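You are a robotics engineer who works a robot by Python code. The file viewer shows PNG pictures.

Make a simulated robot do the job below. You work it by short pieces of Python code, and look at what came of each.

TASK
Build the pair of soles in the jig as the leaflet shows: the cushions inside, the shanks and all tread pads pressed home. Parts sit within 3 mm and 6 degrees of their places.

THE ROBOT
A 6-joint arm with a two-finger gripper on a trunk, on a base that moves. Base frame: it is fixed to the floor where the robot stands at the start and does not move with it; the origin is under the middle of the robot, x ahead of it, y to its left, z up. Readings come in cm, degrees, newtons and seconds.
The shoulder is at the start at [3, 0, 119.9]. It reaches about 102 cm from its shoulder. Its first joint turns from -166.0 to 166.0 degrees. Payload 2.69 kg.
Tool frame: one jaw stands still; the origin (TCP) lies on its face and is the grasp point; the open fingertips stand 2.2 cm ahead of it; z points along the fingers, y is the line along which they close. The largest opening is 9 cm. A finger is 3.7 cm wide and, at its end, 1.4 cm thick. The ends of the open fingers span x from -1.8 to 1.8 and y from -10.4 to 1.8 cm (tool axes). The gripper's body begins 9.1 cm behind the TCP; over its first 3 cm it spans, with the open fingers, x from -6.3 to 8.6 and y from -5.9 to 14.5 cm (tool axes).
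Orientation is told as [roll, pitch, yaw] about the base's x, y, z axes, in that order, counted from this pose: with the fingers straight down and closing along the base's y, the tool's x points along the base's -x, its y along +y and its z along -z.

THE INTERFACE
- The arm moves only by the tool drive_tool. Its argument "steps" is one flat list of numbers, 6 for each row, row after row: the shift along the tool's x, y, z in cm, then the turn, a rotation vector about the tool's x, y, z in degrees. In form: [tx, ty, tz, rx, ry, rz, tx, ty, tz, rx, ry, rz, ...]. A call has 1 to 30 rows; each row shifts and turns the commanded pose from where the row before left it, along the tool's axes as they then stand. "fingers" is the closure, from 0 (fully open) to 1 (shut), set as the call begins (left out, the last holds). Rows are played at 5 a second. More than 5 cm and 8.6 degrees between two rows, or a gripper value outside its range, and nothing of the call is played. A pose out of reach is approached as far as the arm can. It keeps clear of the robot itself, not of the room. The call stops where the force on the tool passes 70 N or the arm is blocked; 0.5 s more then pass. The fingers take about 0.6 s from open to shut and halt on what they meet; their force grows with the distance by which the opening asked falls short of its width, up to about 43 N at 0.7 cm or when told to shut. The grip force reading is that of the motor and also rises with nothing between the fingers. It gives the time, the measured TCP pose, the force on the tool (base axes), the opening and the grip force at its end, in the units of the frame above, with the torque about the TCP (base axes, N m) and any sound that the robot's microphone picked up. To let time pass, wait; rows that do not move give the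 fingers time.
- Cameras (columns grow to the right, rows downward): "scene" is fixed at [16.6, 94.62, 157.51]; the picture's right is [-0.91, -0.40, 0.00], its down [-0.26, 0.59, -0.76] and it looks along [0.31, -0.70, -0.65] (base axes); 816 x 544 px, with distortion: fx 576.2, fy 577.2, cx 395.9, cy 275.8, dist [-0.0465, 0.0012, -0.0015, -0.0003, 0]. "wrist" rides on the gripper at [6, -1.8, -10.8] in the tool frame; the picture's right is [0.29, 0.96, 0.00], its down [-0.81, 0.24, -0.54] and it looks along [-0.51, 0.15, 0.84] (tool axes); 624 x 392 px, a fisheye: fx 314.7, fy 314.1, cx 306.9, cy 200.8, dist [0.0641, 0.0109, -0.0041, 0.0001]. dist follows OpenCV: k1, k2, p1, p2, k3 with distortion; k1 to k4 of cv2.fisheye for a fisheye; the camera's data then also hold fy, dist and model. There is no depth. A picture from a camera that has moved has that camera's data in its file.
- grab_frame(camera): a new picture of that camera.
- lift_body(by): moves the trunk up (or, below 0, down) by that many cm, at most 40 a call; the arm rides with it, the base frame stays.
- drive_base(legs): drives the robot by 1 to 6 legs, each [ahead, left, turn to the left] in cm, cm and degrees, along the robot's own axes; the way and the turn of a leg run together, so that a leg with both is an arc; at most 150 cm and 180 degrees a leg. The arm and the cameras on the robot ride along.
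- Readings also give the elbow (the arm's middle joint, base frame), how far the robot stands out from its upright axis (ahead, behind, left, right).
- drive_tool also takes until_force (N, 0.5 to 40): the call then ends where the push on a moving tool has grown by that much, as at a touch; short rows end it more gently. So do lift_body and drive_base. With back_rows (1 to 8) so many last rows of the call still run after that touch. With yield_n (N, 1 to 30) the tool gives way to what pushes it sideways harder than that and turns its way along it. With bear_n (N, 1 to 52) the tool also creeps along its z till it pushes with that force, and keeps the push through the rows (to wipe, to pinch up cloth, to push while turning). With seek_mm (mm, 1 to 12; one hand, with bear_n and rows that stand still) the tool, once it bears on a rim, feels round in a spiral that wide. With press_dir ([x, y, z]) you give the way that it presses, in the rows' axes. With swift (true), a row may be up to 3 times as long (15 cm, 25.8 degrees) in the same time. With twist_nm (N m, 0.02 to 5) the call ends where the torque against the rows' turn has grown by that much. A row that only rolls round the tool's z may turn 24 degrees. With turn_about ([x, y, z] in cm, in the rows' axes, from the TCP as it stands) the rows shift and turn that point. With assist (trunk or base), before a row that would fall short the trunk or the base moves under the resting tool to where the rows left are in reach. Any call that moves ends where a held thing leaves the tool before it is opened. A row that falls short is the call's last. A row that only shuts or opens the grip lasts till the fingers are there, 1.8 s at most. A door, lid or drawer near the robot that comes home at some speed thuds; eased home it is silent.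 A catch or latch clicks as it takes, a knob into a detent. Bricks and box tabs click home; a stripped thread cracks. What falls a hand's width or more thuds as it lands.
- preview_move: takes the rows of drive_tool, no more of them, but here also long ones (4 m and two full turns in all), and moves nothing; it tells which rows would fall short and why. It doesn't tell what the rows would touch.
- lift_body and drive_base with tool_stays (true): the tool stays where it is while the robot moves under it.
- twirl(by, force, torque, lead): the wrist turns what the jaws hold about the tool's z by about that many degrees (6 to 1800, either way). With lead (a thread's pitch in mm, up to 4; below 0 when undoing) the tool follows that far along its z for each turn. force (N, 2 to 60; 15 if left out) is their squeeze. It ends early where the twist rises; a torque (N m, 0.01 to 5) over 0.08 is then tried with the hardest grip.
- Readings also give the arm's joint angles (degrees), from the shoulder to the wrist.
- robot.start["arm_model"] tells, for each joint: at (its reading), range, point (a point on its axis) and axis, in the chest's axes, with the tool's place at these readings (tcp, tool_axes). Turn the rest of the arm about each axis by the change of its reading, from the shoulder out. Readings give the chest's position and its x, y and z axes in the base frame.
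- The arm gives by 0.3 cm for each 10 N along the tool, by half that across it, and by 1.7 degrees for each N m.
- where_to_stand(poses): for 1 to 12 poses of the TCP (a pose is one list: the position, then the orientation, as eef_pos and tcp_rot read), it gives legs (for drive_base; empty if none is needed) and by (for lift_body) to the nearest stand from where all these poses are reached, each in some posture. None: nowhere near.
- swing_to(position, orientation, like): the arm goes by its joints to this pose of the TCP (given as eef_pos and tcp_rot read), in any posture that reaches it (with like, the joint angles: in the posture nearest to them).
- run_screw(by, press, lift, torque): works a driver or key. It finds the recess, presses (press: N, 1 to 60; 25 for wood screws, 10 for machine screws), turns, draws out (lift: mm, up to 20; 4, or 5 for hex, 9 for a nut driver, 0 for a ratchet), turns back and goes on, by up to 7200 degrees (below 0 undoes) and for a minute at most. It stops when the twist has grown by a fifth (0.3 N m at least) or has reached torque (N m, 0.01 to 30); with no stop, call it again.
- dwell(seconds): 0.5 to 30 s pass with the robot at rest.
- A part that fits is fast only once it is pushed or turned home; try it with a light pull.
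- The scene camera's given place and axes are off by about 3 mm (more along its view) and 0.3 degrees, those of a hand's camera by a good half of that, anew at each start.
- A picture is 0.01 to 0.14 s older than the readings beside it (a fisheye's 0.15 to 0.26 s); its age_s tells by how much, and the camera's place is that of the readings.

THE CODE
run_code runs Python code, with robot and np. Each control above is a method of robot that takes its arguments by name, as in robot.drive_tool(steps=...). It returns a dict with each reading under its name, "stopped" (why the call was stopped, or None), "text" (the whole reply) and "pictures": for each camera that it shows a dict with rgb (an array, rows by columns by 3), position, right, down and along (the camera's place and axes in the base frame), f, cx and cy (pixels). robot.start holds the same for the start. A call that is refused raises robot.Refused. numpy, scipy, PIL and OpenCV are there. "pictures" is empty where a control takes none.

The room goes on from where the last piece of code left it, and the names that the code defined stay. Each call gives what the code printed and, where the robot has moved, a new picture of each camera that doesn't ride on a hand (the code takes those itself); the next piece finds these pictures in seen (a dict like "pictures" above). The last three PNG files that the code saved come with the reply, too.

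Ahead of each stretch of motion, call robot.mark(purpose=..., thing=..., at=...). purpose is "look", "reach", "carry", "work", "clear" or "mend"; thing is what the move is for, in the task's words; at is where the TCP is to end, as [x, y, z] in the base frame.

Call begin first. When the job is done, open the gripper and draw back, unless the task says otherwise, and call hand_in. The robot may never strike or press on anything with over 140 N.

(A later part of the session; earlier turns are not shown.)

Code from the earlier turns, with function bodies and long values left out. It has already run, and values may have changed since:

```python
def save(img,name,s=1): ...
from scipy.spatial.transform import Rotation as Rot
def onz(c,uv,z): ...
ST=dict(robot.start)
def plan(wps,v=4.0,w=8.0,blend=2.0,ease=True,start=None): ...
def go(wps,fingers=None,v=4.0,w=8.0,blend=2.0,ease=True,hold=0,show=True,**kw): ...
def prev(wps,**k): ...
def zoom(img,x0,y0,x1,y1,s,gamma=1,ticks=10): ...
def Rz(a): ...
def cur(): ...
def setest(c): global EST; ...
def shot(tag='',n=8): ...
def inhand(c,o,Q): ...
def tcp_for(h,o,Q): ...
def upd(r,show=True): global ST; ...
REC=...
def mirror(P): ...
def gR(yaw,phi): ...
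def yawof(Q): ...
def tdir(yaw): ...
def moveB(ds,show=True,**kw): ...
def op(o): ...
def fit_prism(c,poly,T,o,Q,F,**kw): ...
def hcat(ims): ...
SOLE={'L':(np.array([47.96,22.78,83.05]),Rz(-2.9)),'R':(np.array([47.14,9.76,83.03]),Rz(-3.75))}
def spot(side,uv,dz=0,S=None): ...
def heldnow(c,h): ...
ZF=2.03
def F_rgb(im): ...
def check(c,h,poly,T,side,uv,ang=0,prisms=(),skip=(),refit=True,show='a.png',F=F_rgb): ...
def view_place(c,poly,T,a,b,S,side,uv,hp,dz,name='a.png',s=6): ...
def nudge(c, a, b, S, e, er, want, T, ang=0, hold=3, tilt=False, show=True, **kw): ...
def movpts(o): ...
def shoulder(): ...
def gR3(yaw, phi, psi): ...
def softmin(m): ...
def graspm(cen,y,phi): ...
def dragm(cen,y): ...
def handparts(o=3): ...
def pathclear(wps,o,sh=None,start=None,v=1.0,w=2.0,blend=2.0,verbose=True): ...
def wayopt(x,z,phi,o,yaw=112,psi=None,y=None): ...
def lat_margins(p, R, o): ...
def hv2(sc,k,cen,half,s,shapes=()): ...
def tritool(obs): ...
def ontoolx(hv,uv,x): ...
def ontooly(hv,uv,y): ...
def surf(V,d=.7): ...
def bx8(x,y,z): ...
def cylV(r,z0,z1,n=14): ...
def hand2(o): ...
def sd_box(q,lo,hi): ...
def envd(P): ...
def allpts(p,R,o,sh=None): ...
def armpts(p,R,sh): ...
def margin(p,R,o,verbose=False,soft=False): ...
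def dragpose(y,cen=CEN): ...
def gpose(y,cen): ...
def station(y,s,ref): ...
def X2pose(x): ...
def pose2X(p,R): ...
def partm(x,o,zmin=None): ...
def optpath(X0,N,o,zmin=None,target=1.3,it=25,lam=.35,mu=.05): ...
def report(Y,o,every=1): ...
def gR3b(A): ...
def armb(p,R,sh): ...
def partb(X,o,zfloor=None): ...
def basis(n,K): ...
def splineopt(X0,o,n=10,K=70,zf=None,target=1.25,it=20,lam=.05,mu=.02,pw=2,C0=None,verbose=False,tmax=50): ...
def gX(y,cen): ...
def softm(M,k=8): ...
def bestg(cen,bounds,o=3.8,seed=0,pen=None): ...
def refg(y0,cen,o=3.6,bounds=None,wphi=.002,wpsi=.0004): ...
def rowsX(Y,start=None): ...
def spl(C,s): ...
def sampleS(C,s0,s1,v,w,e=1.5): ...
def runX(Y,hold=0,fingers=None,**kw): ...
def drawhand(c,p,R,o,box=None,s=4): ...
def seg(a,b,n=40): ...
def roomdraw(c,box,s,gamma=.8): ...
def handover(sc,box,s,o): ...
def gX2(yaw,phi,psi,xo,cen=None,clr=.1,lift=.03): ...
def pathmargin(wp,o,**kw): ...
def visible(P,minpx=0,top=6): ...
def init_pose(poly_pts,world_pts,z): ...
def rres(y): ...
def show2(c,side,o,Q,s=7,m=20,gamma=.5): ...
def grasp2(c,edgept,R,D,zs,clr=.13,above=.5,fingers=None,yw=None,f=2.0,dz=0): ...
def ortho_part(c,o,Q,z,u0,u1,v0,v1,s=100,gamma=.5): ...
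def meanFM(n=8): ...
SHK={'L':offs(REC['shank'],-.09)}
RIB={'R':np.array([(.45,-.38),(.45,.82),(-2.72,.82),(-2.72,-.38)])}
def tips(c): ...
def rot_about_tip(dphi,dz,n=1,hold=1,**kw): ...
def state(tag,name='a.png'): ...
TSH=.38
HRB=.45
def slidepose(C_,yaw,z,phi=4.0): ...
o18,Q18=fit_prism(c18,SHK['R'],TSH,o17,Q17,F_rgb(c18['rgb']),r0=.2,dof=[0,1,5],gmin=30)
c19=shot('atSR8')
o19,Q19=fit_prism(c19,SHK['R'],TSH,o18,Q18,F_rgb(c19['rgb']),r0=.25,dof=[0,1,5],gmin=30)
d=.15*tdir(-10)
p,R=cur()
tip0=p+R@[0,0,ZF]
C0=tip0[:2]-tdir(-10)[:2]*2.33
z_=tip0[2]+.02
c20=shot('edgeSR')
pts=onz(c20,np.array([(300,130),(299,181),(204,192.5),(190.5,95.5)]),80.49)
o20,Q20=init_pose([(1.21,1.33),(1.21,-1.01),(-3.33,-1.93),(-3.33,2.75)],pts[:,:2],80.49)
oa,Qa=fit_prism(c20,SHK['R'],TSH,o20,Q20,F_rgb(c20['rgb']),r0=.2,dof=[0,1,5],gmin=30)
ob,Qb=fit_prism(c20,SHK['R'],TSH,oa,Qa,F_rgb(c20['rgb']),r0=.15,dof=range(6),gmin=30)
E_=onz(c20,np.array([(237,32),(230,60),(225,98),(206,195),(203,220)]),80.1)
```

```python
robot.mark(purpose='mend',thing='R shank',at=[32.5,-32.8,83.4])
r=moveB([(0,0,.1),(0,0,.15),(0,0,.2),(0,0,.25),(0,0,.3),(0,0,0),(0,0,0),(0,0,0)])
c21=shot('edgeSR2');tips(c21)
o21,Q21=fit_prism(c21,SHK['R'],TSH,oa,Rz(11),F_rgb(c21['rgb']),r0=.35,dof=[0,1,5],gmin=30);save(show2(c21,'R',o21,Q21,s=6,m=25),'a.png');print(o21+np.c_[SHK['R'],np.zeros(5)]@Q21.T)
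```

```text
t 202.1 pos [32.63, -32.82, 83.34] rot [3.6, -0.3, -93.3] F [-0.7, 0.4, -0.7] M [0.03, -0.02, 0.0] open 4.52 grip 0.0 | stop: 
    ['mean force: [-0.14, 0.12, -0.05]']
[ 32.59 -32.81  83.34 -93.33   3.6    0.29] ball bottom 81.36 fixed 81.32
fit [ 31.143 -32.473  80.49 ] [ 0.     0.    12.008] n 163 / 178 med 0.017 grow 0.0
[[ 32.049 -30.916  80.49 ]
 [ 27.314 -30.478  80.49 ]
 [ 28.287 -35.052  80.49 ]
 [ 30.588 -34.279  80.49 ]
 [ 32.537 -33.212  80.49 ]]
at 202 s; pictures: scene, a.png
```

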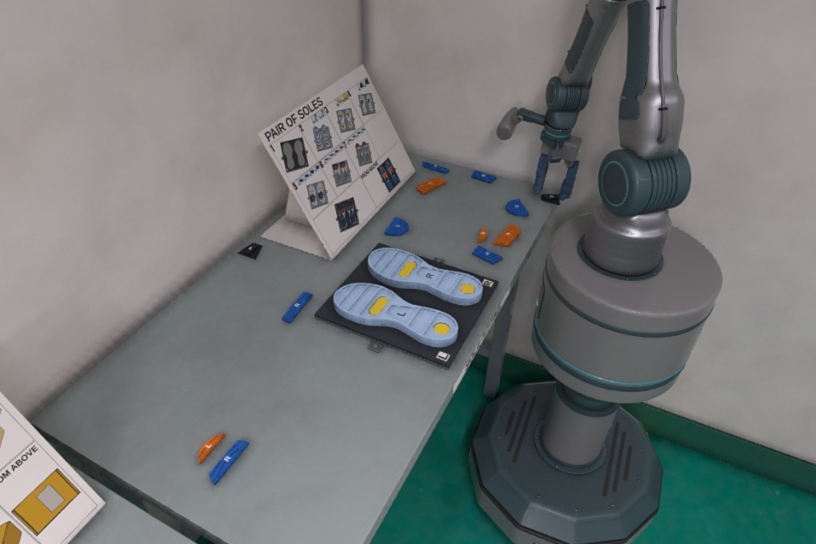

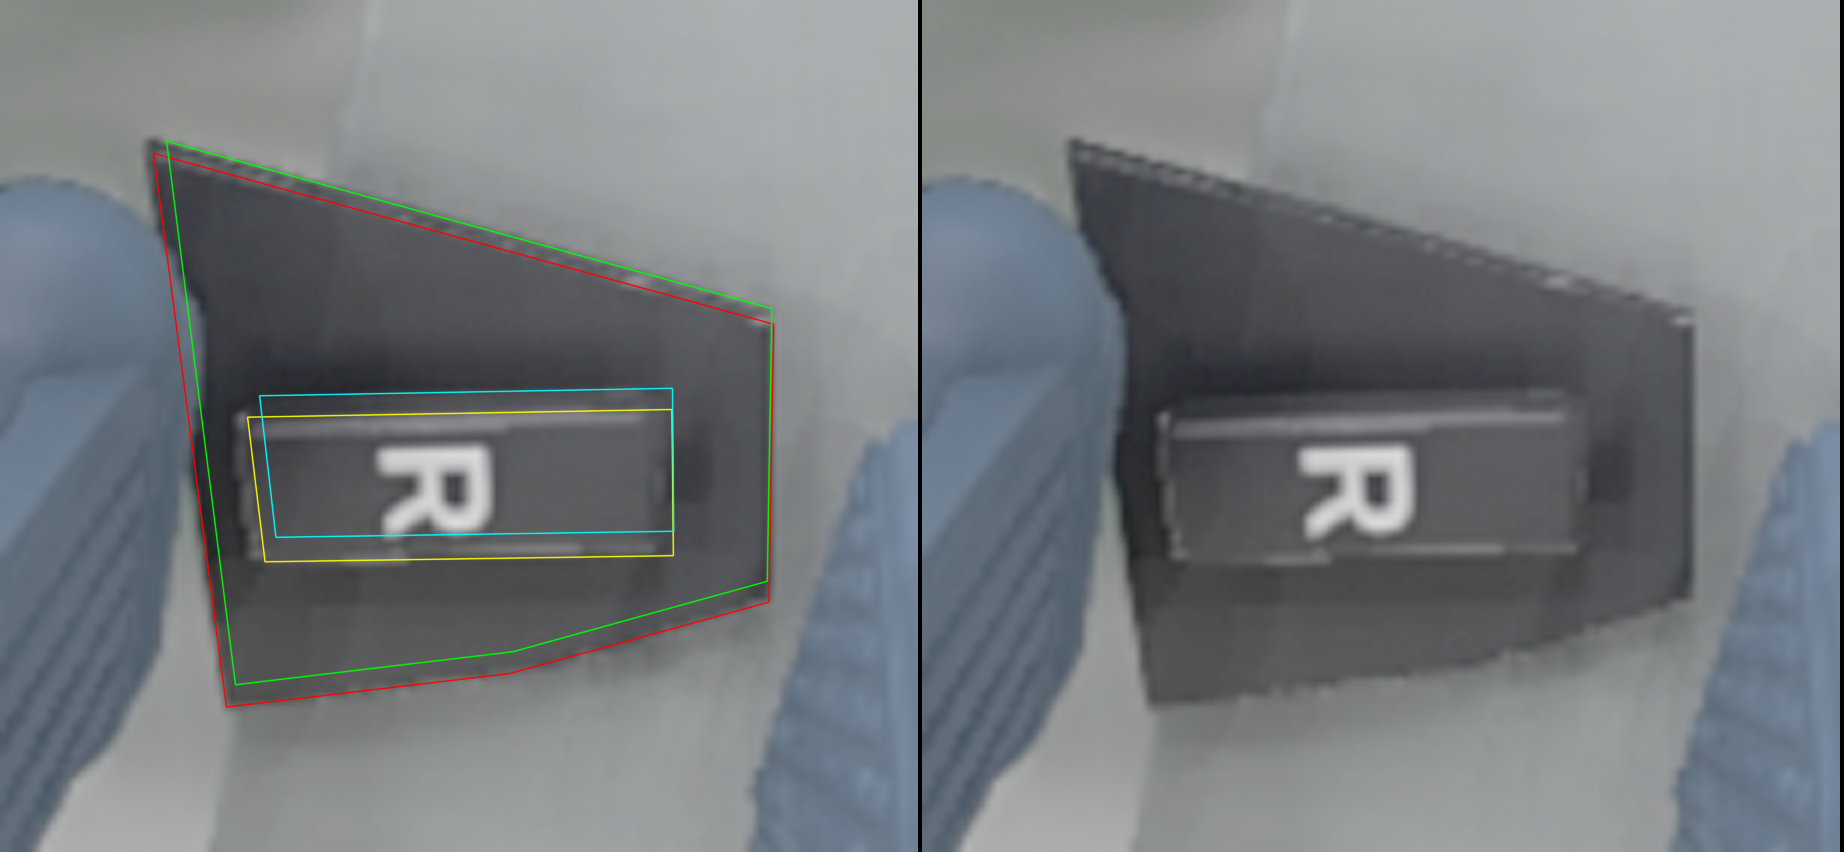

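```python
setest(c21);yw=yawof(Q21)-90;R2_=gR(yw,9.5);tip=o21+Q21@[1.21+.2,.3,0];p2=np.r_[tip[:2],81.45]-R2_@[0,0,ZF]
robot.mark(purpose='reach',thing='R shank',at=[float(v) for v in p2-[0,0,1.35]])
prev([(p2,R2_),(p2-[0,0,1.4],R2_)])
r=go([(p2,R2_)],v=1,w=6,hold=4,fingers=op(5.1))
c22=shot('edgeSR3');tips(c22)
o22,Q22=fit_prism(c22,SHK['R'],TSH,o21,Q21,F_rgb(c22['rgb']),r0=.3,dof=[0,1,5],gmin=30);save(show2(c22,'R',o22,Q22,s=6,m=25),'a.png')
print('tip',Q22.T@(c22['p']+c22['R']@[0,0,ZF]-o22),'nose',Q22.T@(c22['p']+c22['R']@[0,-ST['opening'],.8]-o22))
```

```text
4 would fall short: row 3 (row 3: joint 3 at its end (1 is at the shoulder); short by 0.4 cm and 3.0 degrees; the last pose is in reach with the trunk moved by -5.0 cm; with assist the robot looks for a place from which the rows are in reach)
t 204.0 pos [32.18, -32.38, 83.5] rot [8.9, 0.4, -79.5] F [-0.1, -0.8, -0.1] M [0.02, 0.01, 0.01] open 5.09 grip 0.1 | stop: 
    ['mean force: [0.14, -0.11, -0.07]']
[ 32.2  -32.36  83.51 -79.46   8.87  -0.37] ball bottom 81.03 fixed 81.51
fit [ 31.038 -32.709  80.49 ] [ 0.     0.    12.343] n 98 / 98 med 0.013 grow 0.0
tip [1.52  0.095 1.018] nose [-3.696  0.257  1.449]
at 204 s; pictures: scene, a.png
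```

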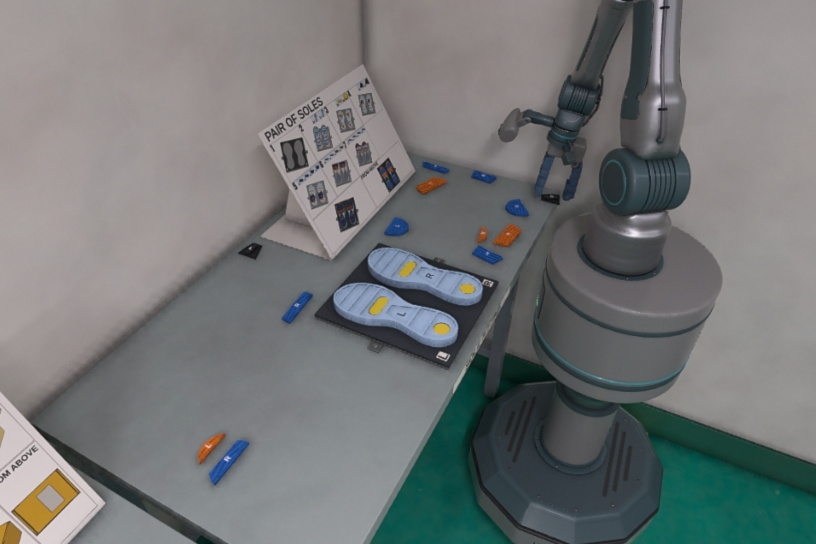

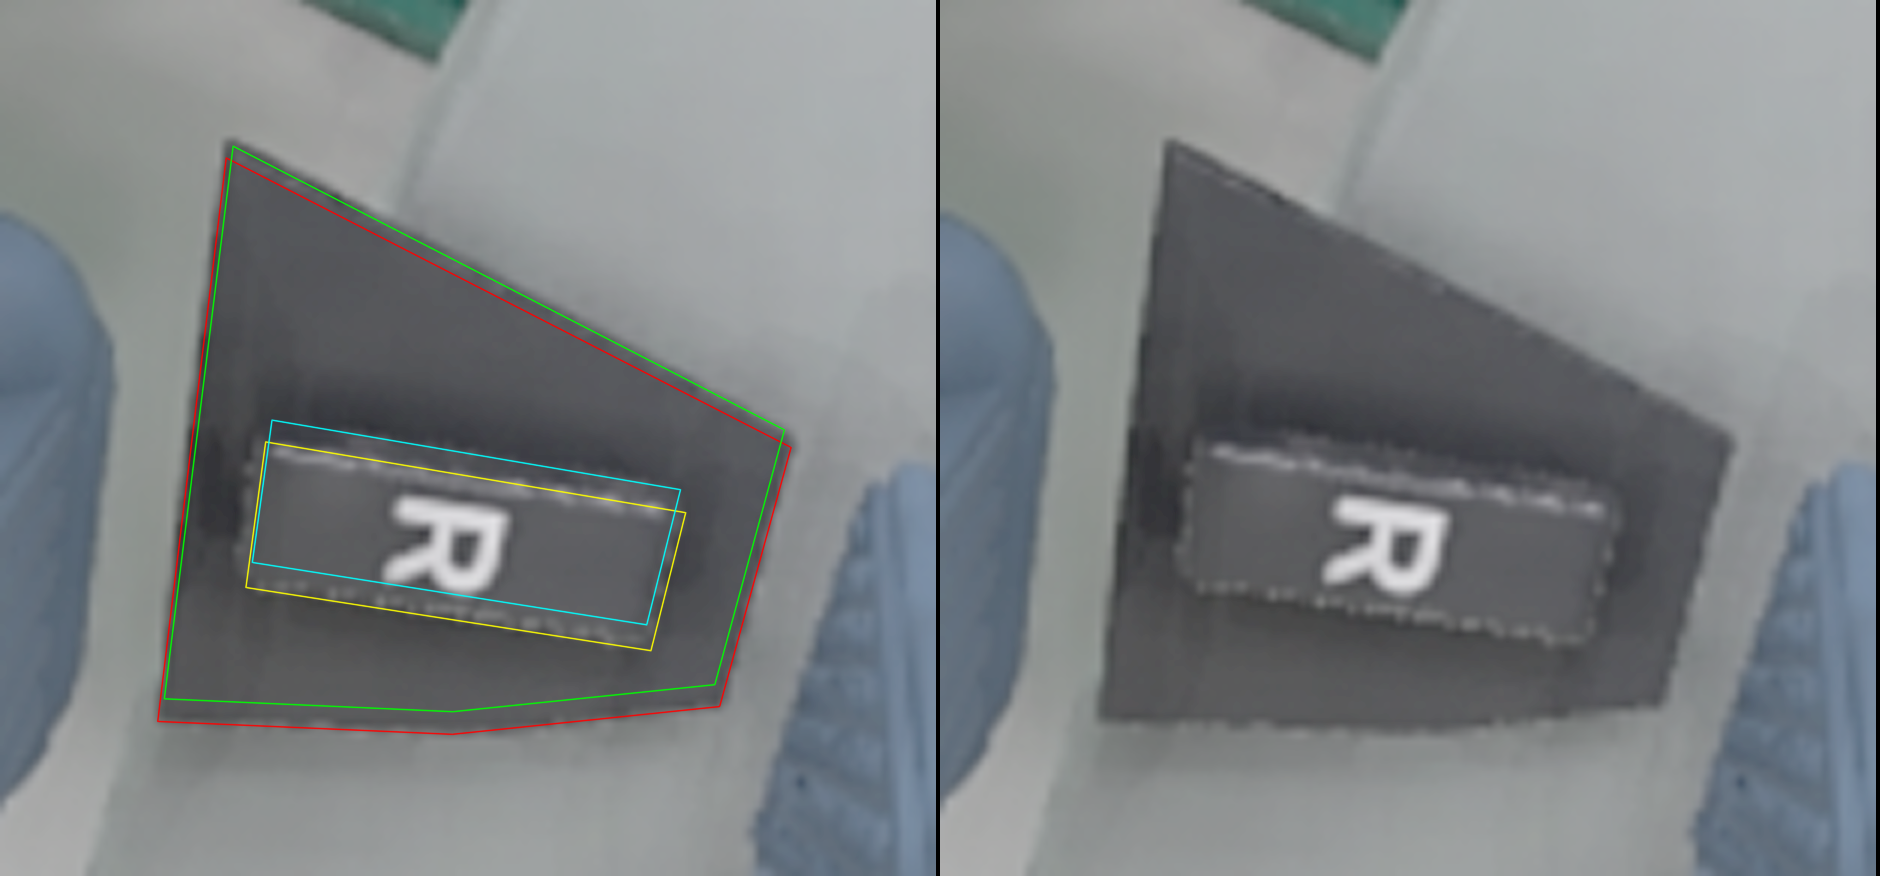

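```python
r=upd(robot.lift_body(by=-5.5,tool_stays=True));print(ST['joint angles'],ST['chest position'])
c23=shot('edgeSR4');tips(c23)
o23,Q23=fit_prism(c23,SHK['R'],TSH,o22,Q22,F_rgb(c23['rgb']),r0=.4,dof=[0,1,5],gmin=30);save(show2(c23,'R',o23,Q23,s=6,m=25),'a.png')
print('tip',Q23.T@(c23['p']+c23['R']@[0,0,ZF]-o23),'nose',Q23.T@(c23['p']+c23['R']@[0,-ST['opening'],.8]-o23))
setest(c23);yw=yawof(Q23)-90;R2_=gR(yw,9.5);tip=o23+Q23@[1.21+.2,.3,0];p2=np.r_[tip[:2],81.2]-R2_@[0,0,ZF]
prev([(p2,R2_),(p2-[0,0,1.4],R2_)])
```

```text
t 205.5 pos [32.2, -32.39, 83.54] rot [8.8, 0.4, -79.4] F [-0.7, 0.5, -0.3] M [0.01, 0.0, 0.0] open 5.09 grip 0.1 | stop: 
[55.0, 5.7, 0.0, 144.7, 18.4, 27.3, 8.2] [8.64, -8.7, 97.71]
[ 32.22 -32.38  83.55 -79.4    8.8   -0.37] ball bottom 81.07 fixed 81.55
fit [ 31.073 -32.726  80.49 ] [ 0.     0.    11.893] n 160 / 160 med 0.024 grow 0.0
tip [1.502 0.112 1.057] nose [-3.715  0.227  1.494]
2 every row is in reach
at 206 s; pictures: scene, a.png
```

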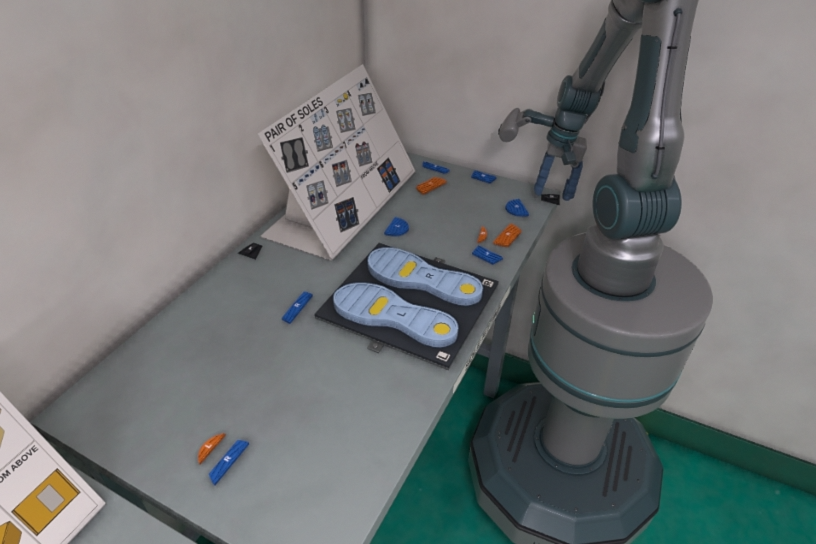

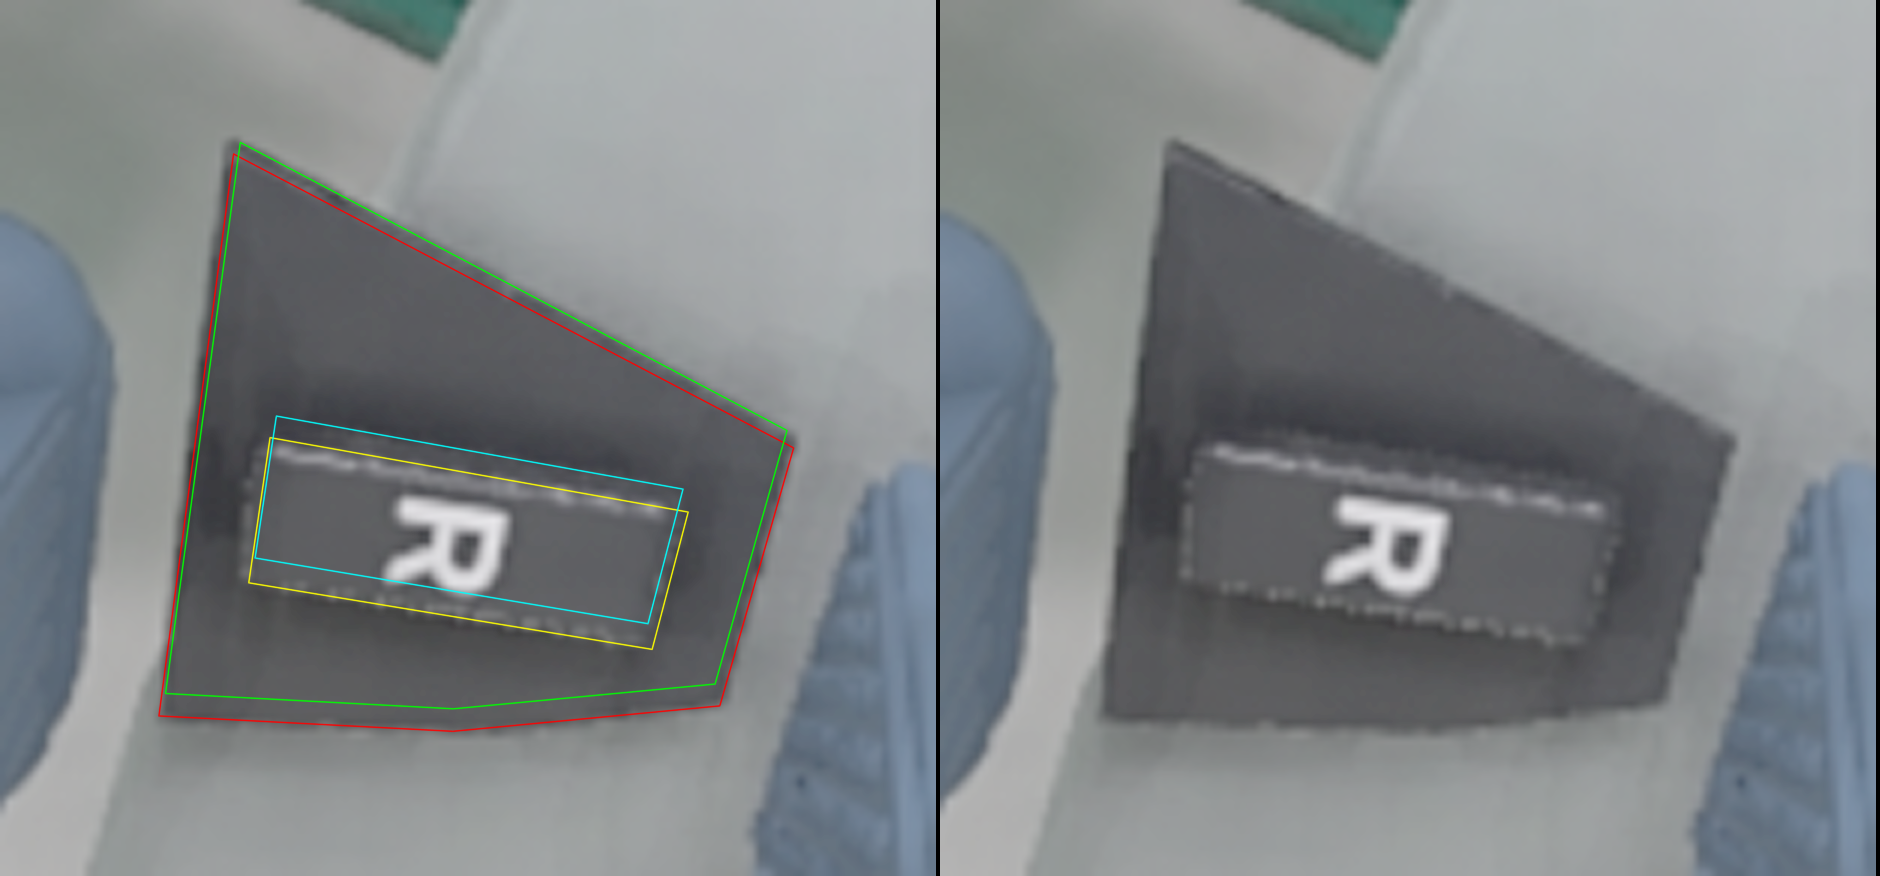

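```python
rows=plan([(p2,R2_)],v=1.0,ease=False);rows=np.vstack([rows,np.tile(np.r_[R2_.T@[0,0,-.25],0,0,0],(3,1)),np.tile(np.r_[R2_.T@[0,0,-.15],0,0,0],(4,1))])
r=upd(robot.drive_tool(steps=[float(x) for x in rows.ravel()],until_force=2.0))
c24=shot('edgeSR5');tips(c24)
o24,Q24=fit_prism(c24,SHK['R'],TSH,o23,Q23,F_rgb(c24['rgb']),r0=.3,dof=[0,1,5],gmin=30);save(show2(c24,'R',o24,Q24,s=6,m=25),'a.png')
print('tip',Q24.T@(c24['p']+c24['R']@[0,0,ZF]-o24),'nose',Q24.T@(c24['p']+c24['R']@[0,-ST['opening'],.8]-o24))
```

```text
t 207.7 pos [32.16, -32.08, 82.13] rot [9.7, 0.0, -78.1] F [-0.2, 0.1, 0.9] M [0.04, -0.02, -0.06] open 5.09 grip 0.0 | stop: stopped in row 8: the force on the tool changed by as much as was aske
[ 32.11 -32.08  82.13 -78.17   9.7    0.01] ball bottom 79.57 fixed 80.13
fit [ 31.057 -32.567  80.49 ] [ 0.     0.    12.116] n 157 / 178 med 0.021 grow 0.0
tip [ 1.473  0.252 -0.356] nose [-3.752  0.278 -0.001]
at 208 s; pictures: scene, a.png
```

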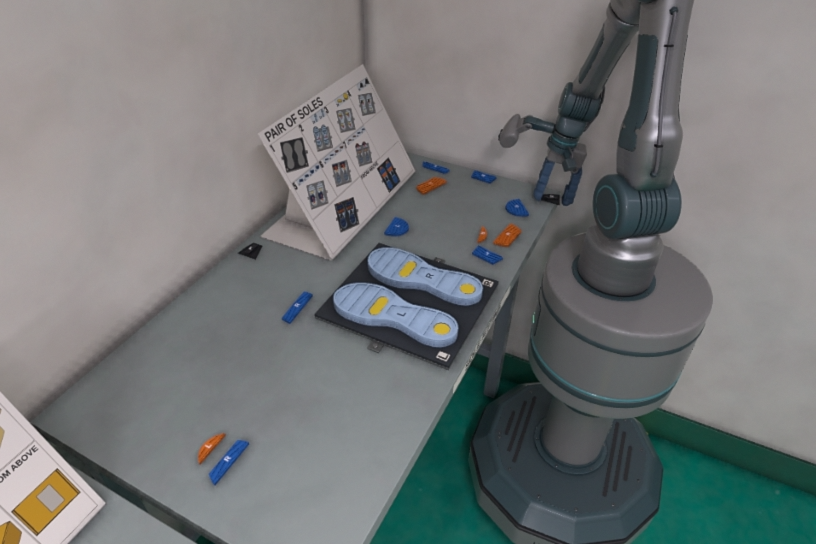

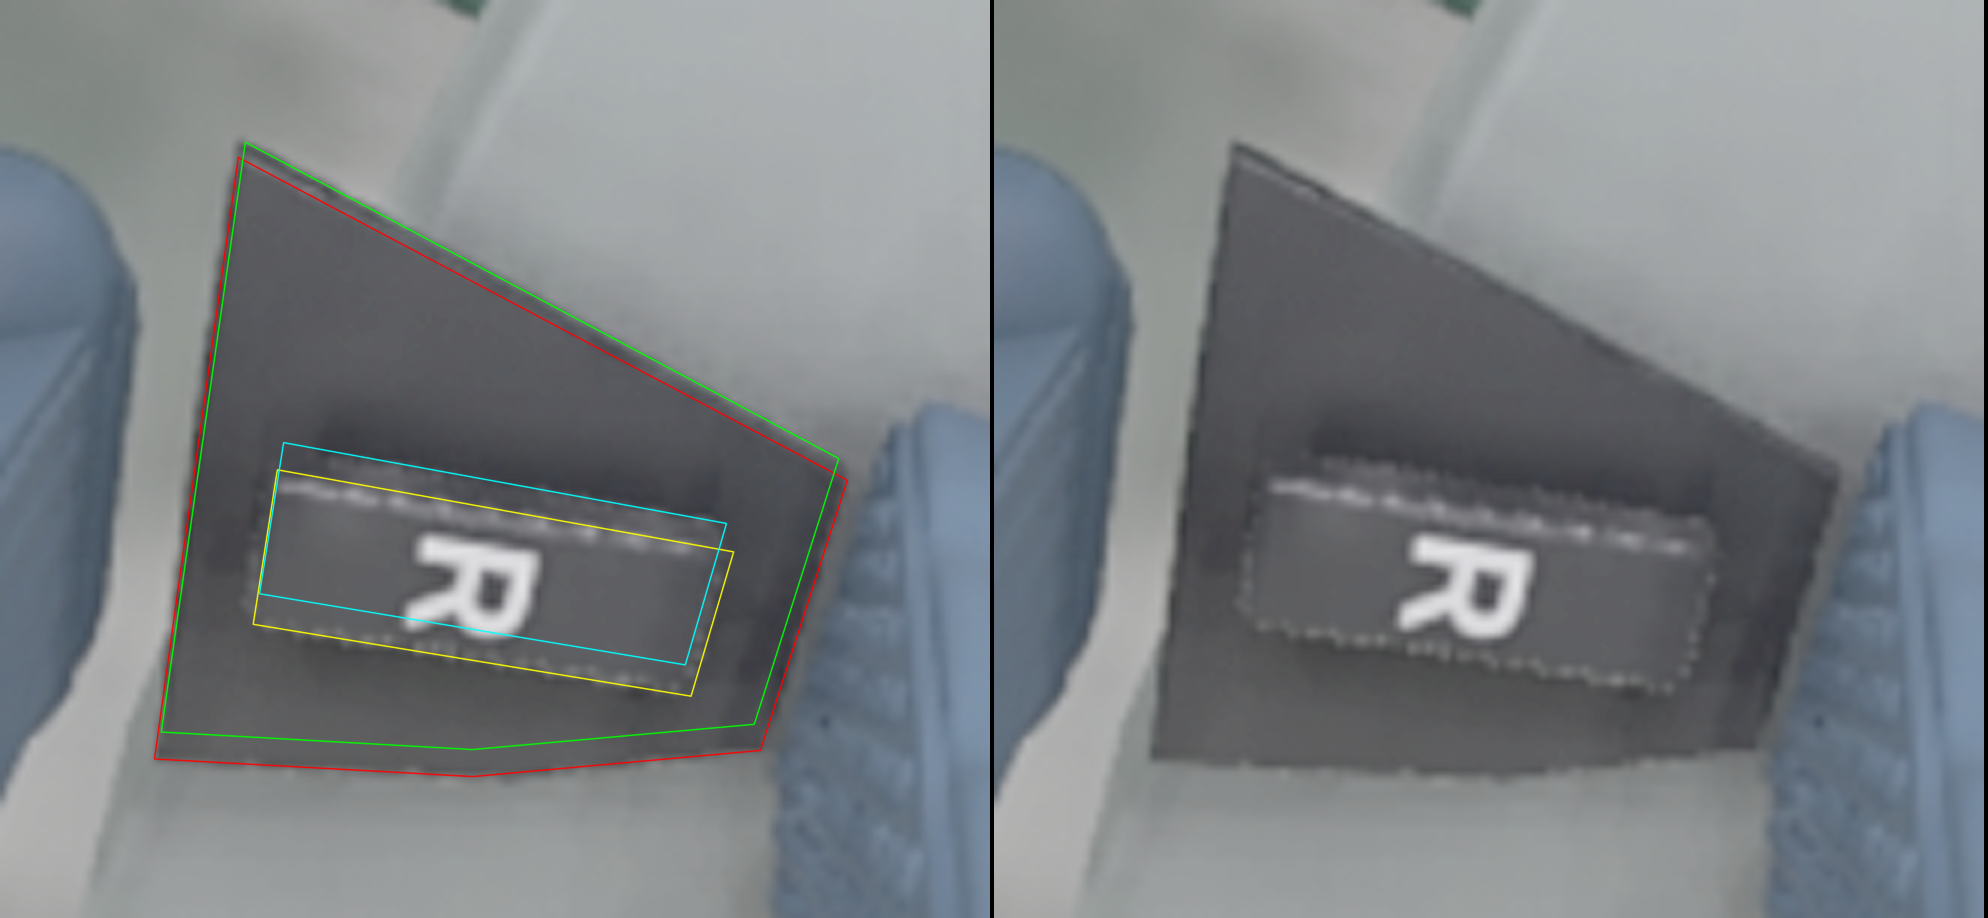

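```python
d=-.1*tdir(-78)
r=moveB([(d[0],d[1],0)]+[(0,0,0)]*4,fingers=op(4.15))
c25=shot('gripSR7');tips(c25)
o25,Q25=fit_prism(c25,SHK['R'],TSH,o24+Q24@[.1,0,0],Q24,F_rgb(c25['rgb']),r0=.25,dof=[0,1,5],gmin=30);save(show2(c25,'R',o25,Q25,s=6,m=20),'a.png')
print('tip',Q25.T@(c25['p']+c25['R']@[0,0,ZF]-o25),'nose',Q25.T@(c25['p']+c25['R']@[0,-ST['opening'],.8]-o25))
```

```text
t 208.7 pos [32.1, -32.22, 82.29] rot [9.7, 0.1, -77.7] F [-1.2, 0.2, 2.6] M [-0.02, -0.01, -0.02] open 4.43 grip 16.6 | stop: 
    ['mean force: [-0.07, 0.49, 0.53]']
[ 32.09 -32.22  82.22 -77.76   9.68  -0.11] ball bottom 79.73 fixed 80.22
fit [ 31.206 -32.693  80.49 ] [ 0.     0.    11.703] n 151 / 178 med 0.034 grow 0.0
tip [ 1.3    0.291 -0.27 ] nose [-3.274  0.247  0.197]
at 209 s; pictures: scene, a.png
```

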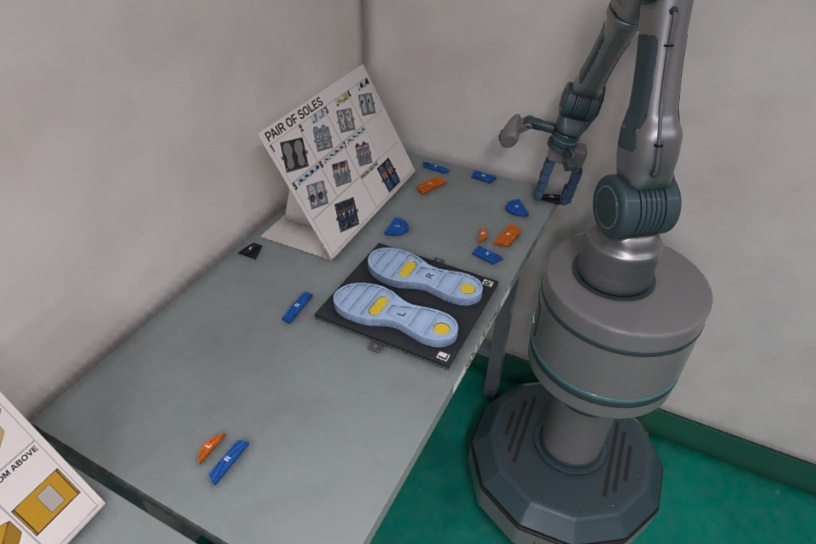

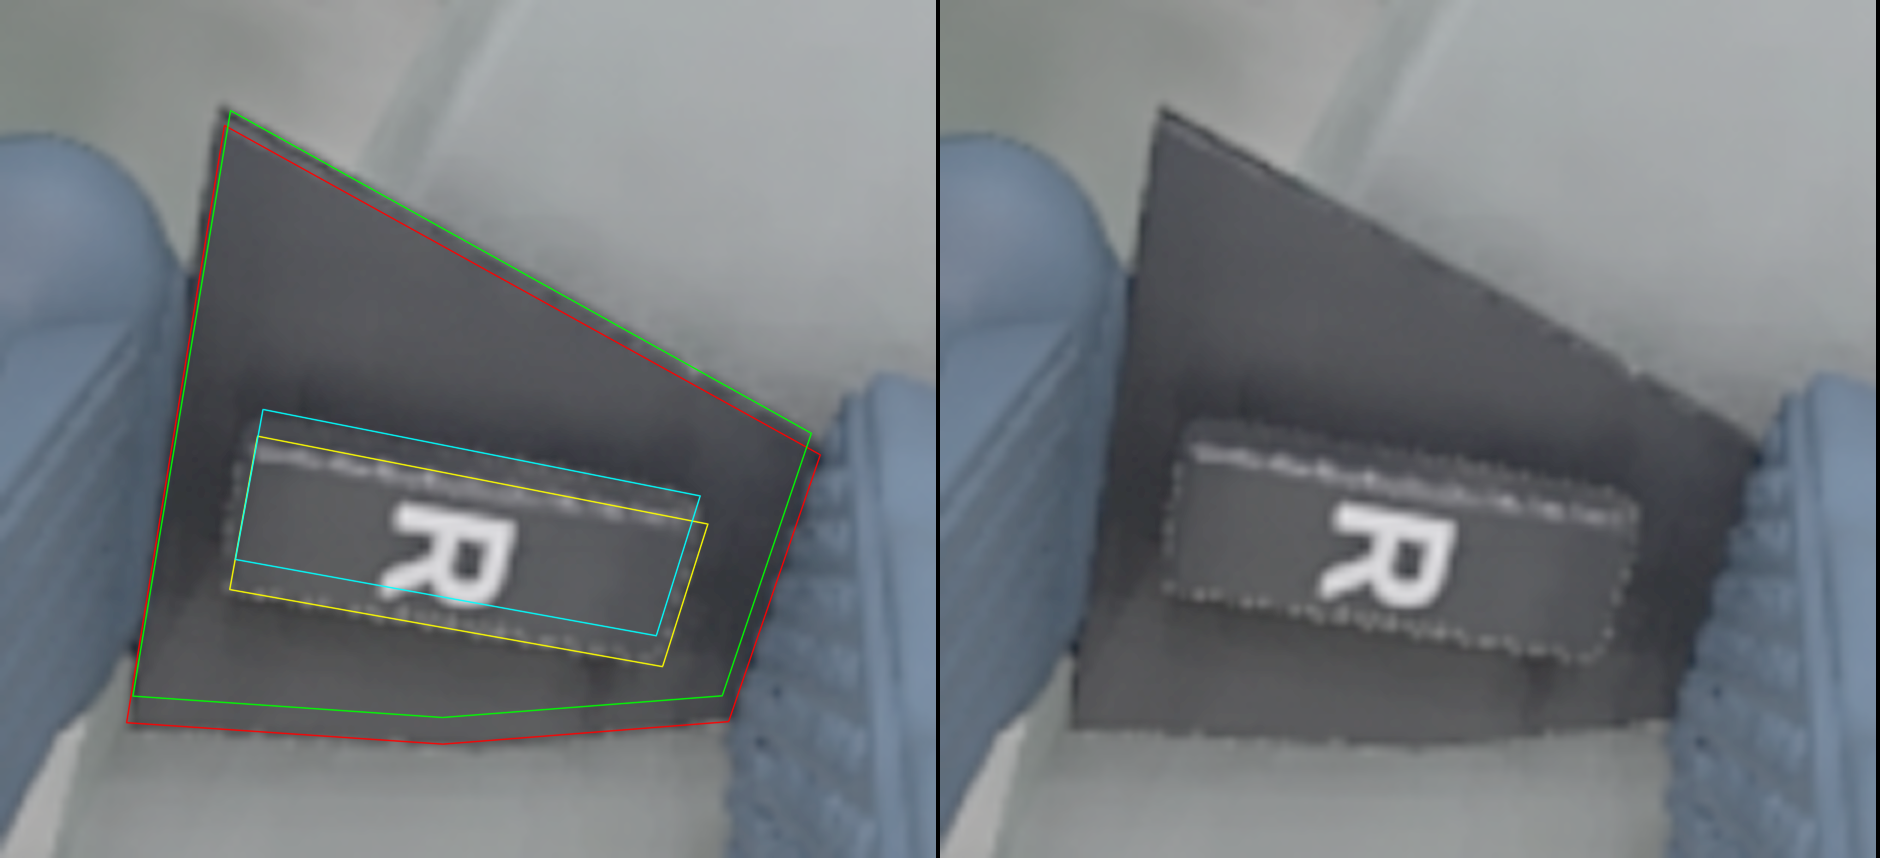

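```python
o25,Q25=fit_prism(c25,SHK['R'],TSH,o25+[0,0,.06],Q25,F_rgb(c25['rgb']),r0=.15,dof=[0,1,5],gmin=30);hS=inhand(c25,o25,Q25)
SOLE['R']=(np.array([47.2,9.75,83.0]),Rz(-3.85));SH=shoulder();print(SH)
p,R=tcp_for(hS,spot('R',(0,0),TSH+1.1),SOLE['R'][1]);setest(c25);p0,R1=cur()
robot.mark(purpose='carry',thing='R shank',at=[float(v) for v in p])
wp=[(p0+[.1,0,2.2],R1),((42,-20,88),gR(-84,9.7)),(p+[0,-5,2.2],R),(p+[0,0,1.0],R),(p,R)];print(pathmargin(wp,4.4,v=3.5,blend=1.8));prev(wp)
r=go(wp,v=3.5,blend=1.8,hold=4)
c26=shot('overSoleR')
PR=lambda side,a,b:[(RIB[side],HRB,a+b[:,2]*HRB,b)]
a,b=heldnow(c26,hS);a,b,S,e,er=check(c26,hS,SHK['R'],TSH,'R',(0,0),0,prisms=PR('R',a,b),skip=('round','obl'),refit=False,show='b.png')
view_place(c26,SHK['R'],TSH,a,b,S,'R',(0,0),mirror(REC['shank']),0,s=5)
```

```text
fit [ 31.2   -32.668  80.55 ] [ 0.    0.   11.79] n 148 / 178 med 0.023 grow 0.0
[11.46  -8.585 97.7  ]
[4.2 5.7 8.3 9.  9.  9.  9.  9.  9.  9.  9.  9.  9.  9.  9.  9. ]
15 every row is in reach
t 213.5 pos [48.23, 9.83, 85.97] rot [9.5, 0.0, -93.7] F [-0.3, 0.2, 0.0] M [-0.01, -0.02, 0.01] open 4.43 grip 16.6 | stop: 
    ['mean force: [0.0, -0.02, -0.08]']
fit [47.035  9.602 83.006] [-0.017  0.173 -3.948] n 378 / 785 med 0.016 grow 0.0
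   bottom - place (sole axes) [0.183 0.093 0.919] turn [-0.094 -0.001 -0.146]
at 213 s; pictures: scene, b.png, a.png
```

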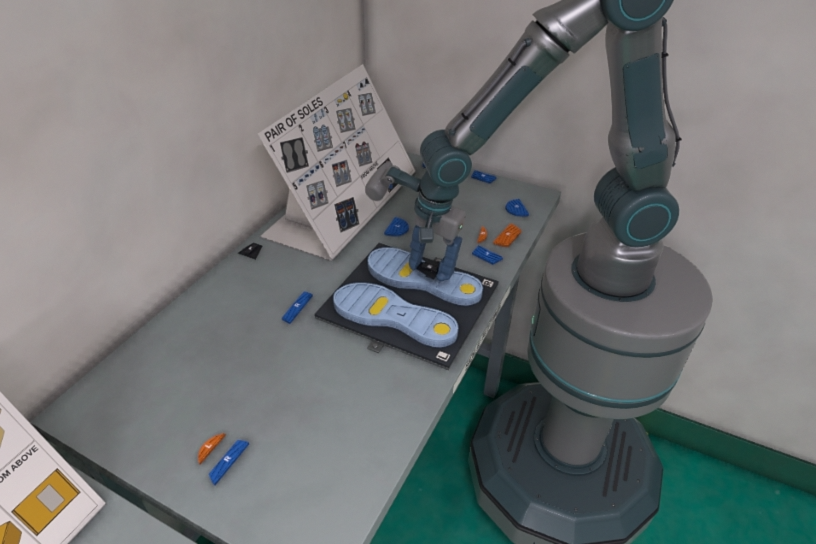

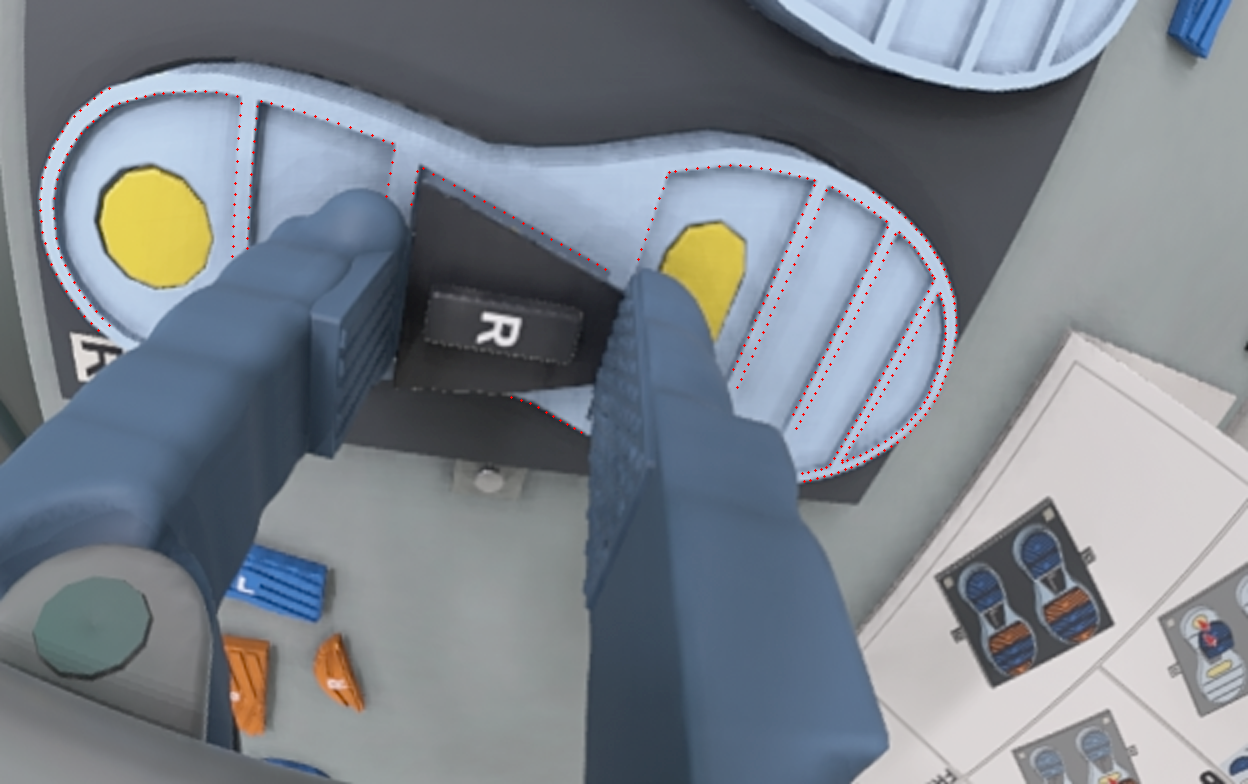

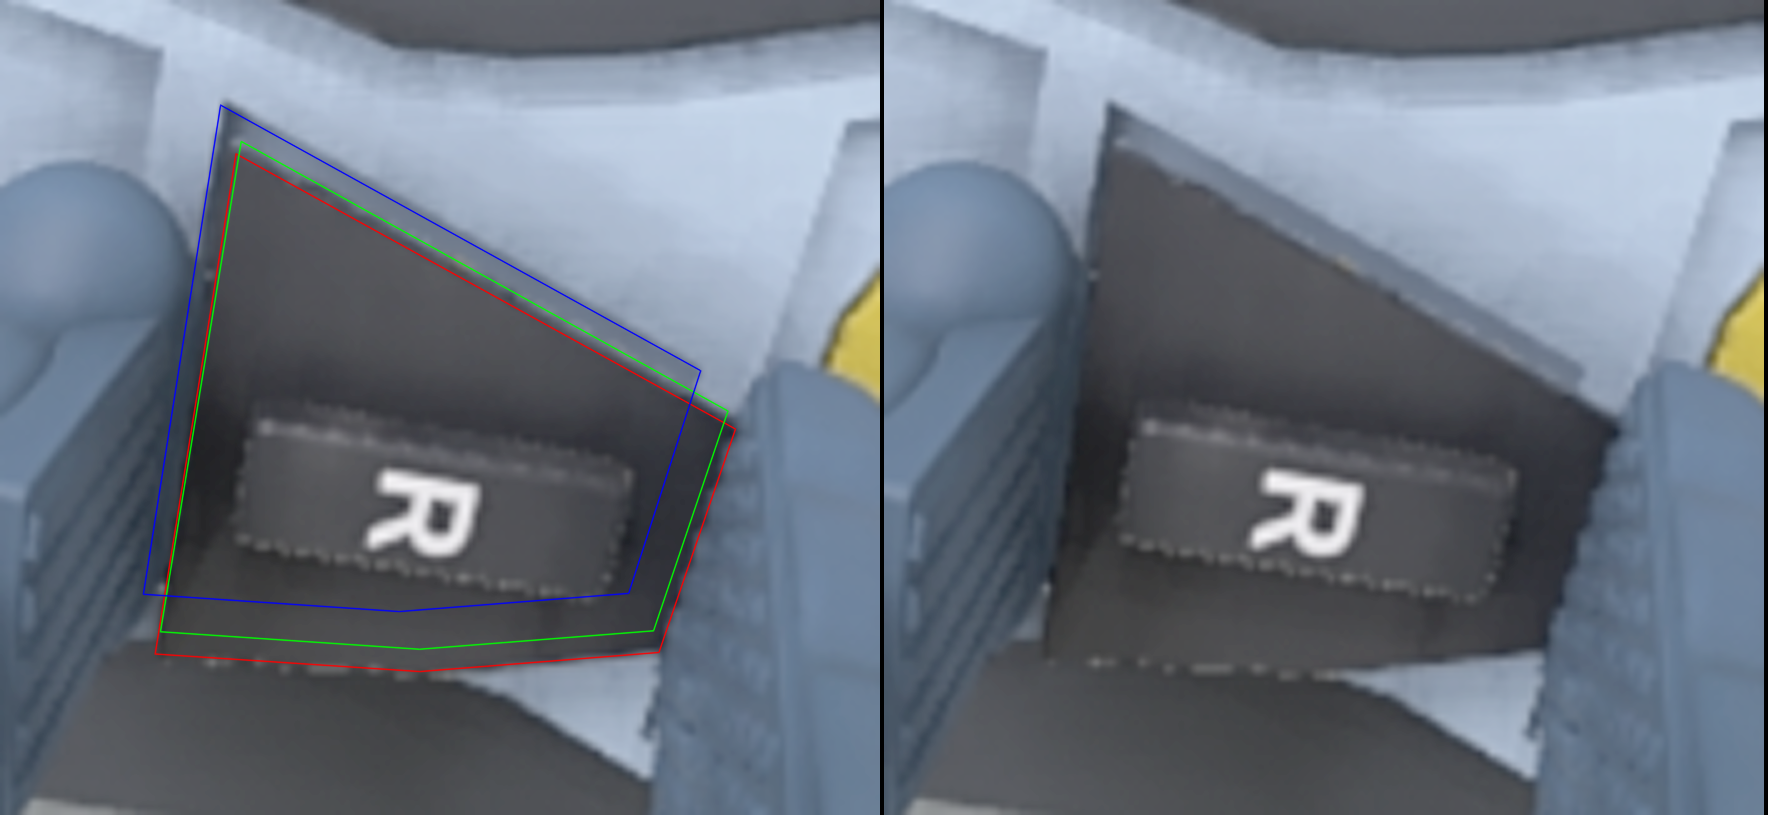

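```python
r=nudge(c26,a,b,S,e,er,[0,0,.53],TSH,hold=4)
c27=shot('overSoleR2');a,b=heldnow(c27,hS);a,b,S,e,er=check(c27,hS,SHK['R'],TSH,'R',(0,0),0,prisms=PR('R',a,b),skip=('round','obl'),refit=False,show=None)
view_place(c27,SHK['R'],TSH,a,b,S,'R',(0,0),mirror(REC['shank']),0,s=5)
```

```text
t 214.5 pos [48.01, 9.94, 85.71] rot [9.5, -0.1, -93.7] F [0.4, -0.2, -0.2] M [0.0, -0.01, -0.01] open 4.43 grip 17.0 | stop: 
    ['mean force: [-0.13, 0.26, -0.4]']
fit [47.016  9.88  83.11 ] [-0.164  0.204 -3.921] n 405 / 785 med 0.018 grow 0.0
   bottom - place (sole axes) [-0.019 -0.15   0.532] turn [-0.014 -0.043 -0.128]
at 215 s; pictures: scene, a.png
```

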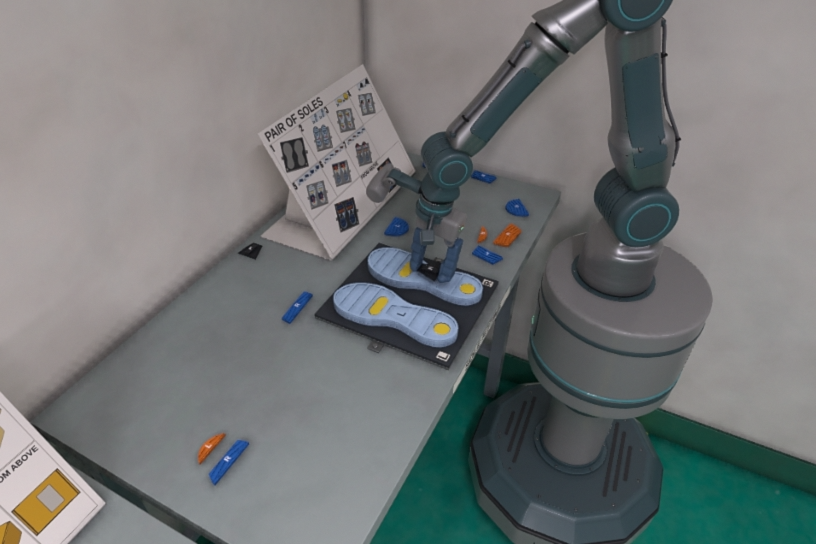

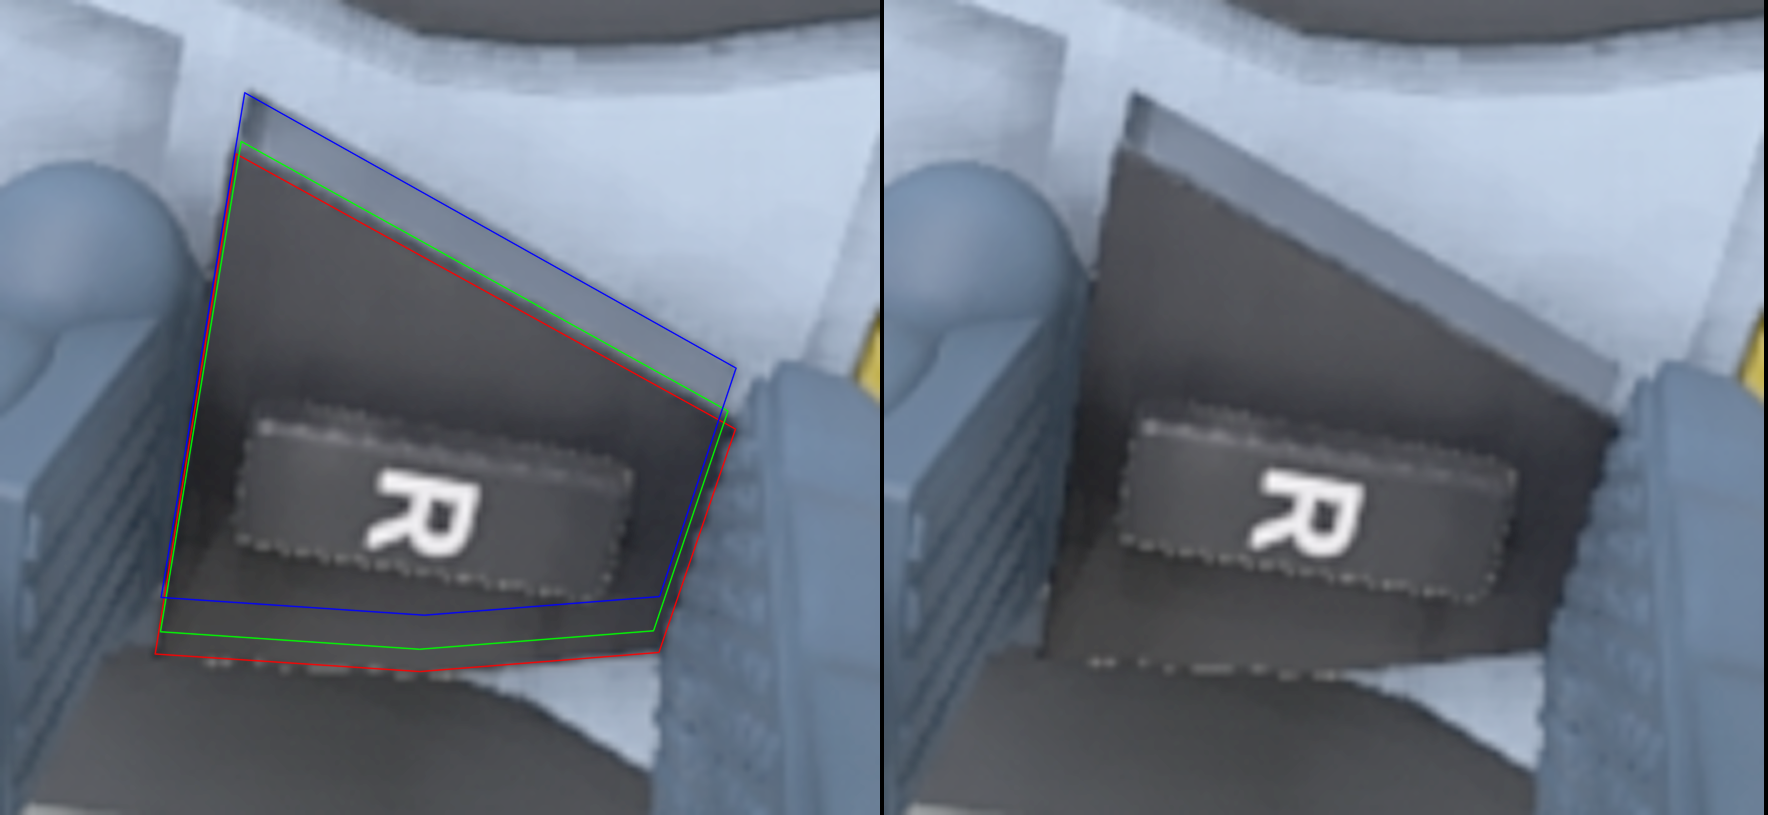

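```python
r=nudge(c27,a,b,S,e,er,[0,0,.5],TSH,hold=4)
c28=shot('overSoleR3');a,b=heldnow(c28,hS);a,b,S,e,er=check(c28,hS,SHK['R'],TSH,'R',(0,0),0,prisms=PR('R',a,b),skip=('round','obl'),refit=False,show=None)
view_place(c28,SHK['R'],TSH,a,b,S,'R',(0,0),mirror(REC['shank']),0,s=5)
```

```text
t 215.6 pos [48.07, 10.05, 85.57] rot [9.5, -0.1, -93.7] F [0.6, 0.5, 0.1] M [0.02, 0.0, 0.0] open 4.43 grip 16.4 | stop: 
    ['mean force: [-0.17, 0.22, 0.45]']
fit [47.026  9.83  83.026] [-0.033  0.163 -3.925] n 378 / 785 med 0.017 grow 0.0
   bottom - place (sole axes) [0.022 0.023 0.507] turn [-0.147 -0.006 -0.151]
at 216 s; pictures: scene, a.png
```

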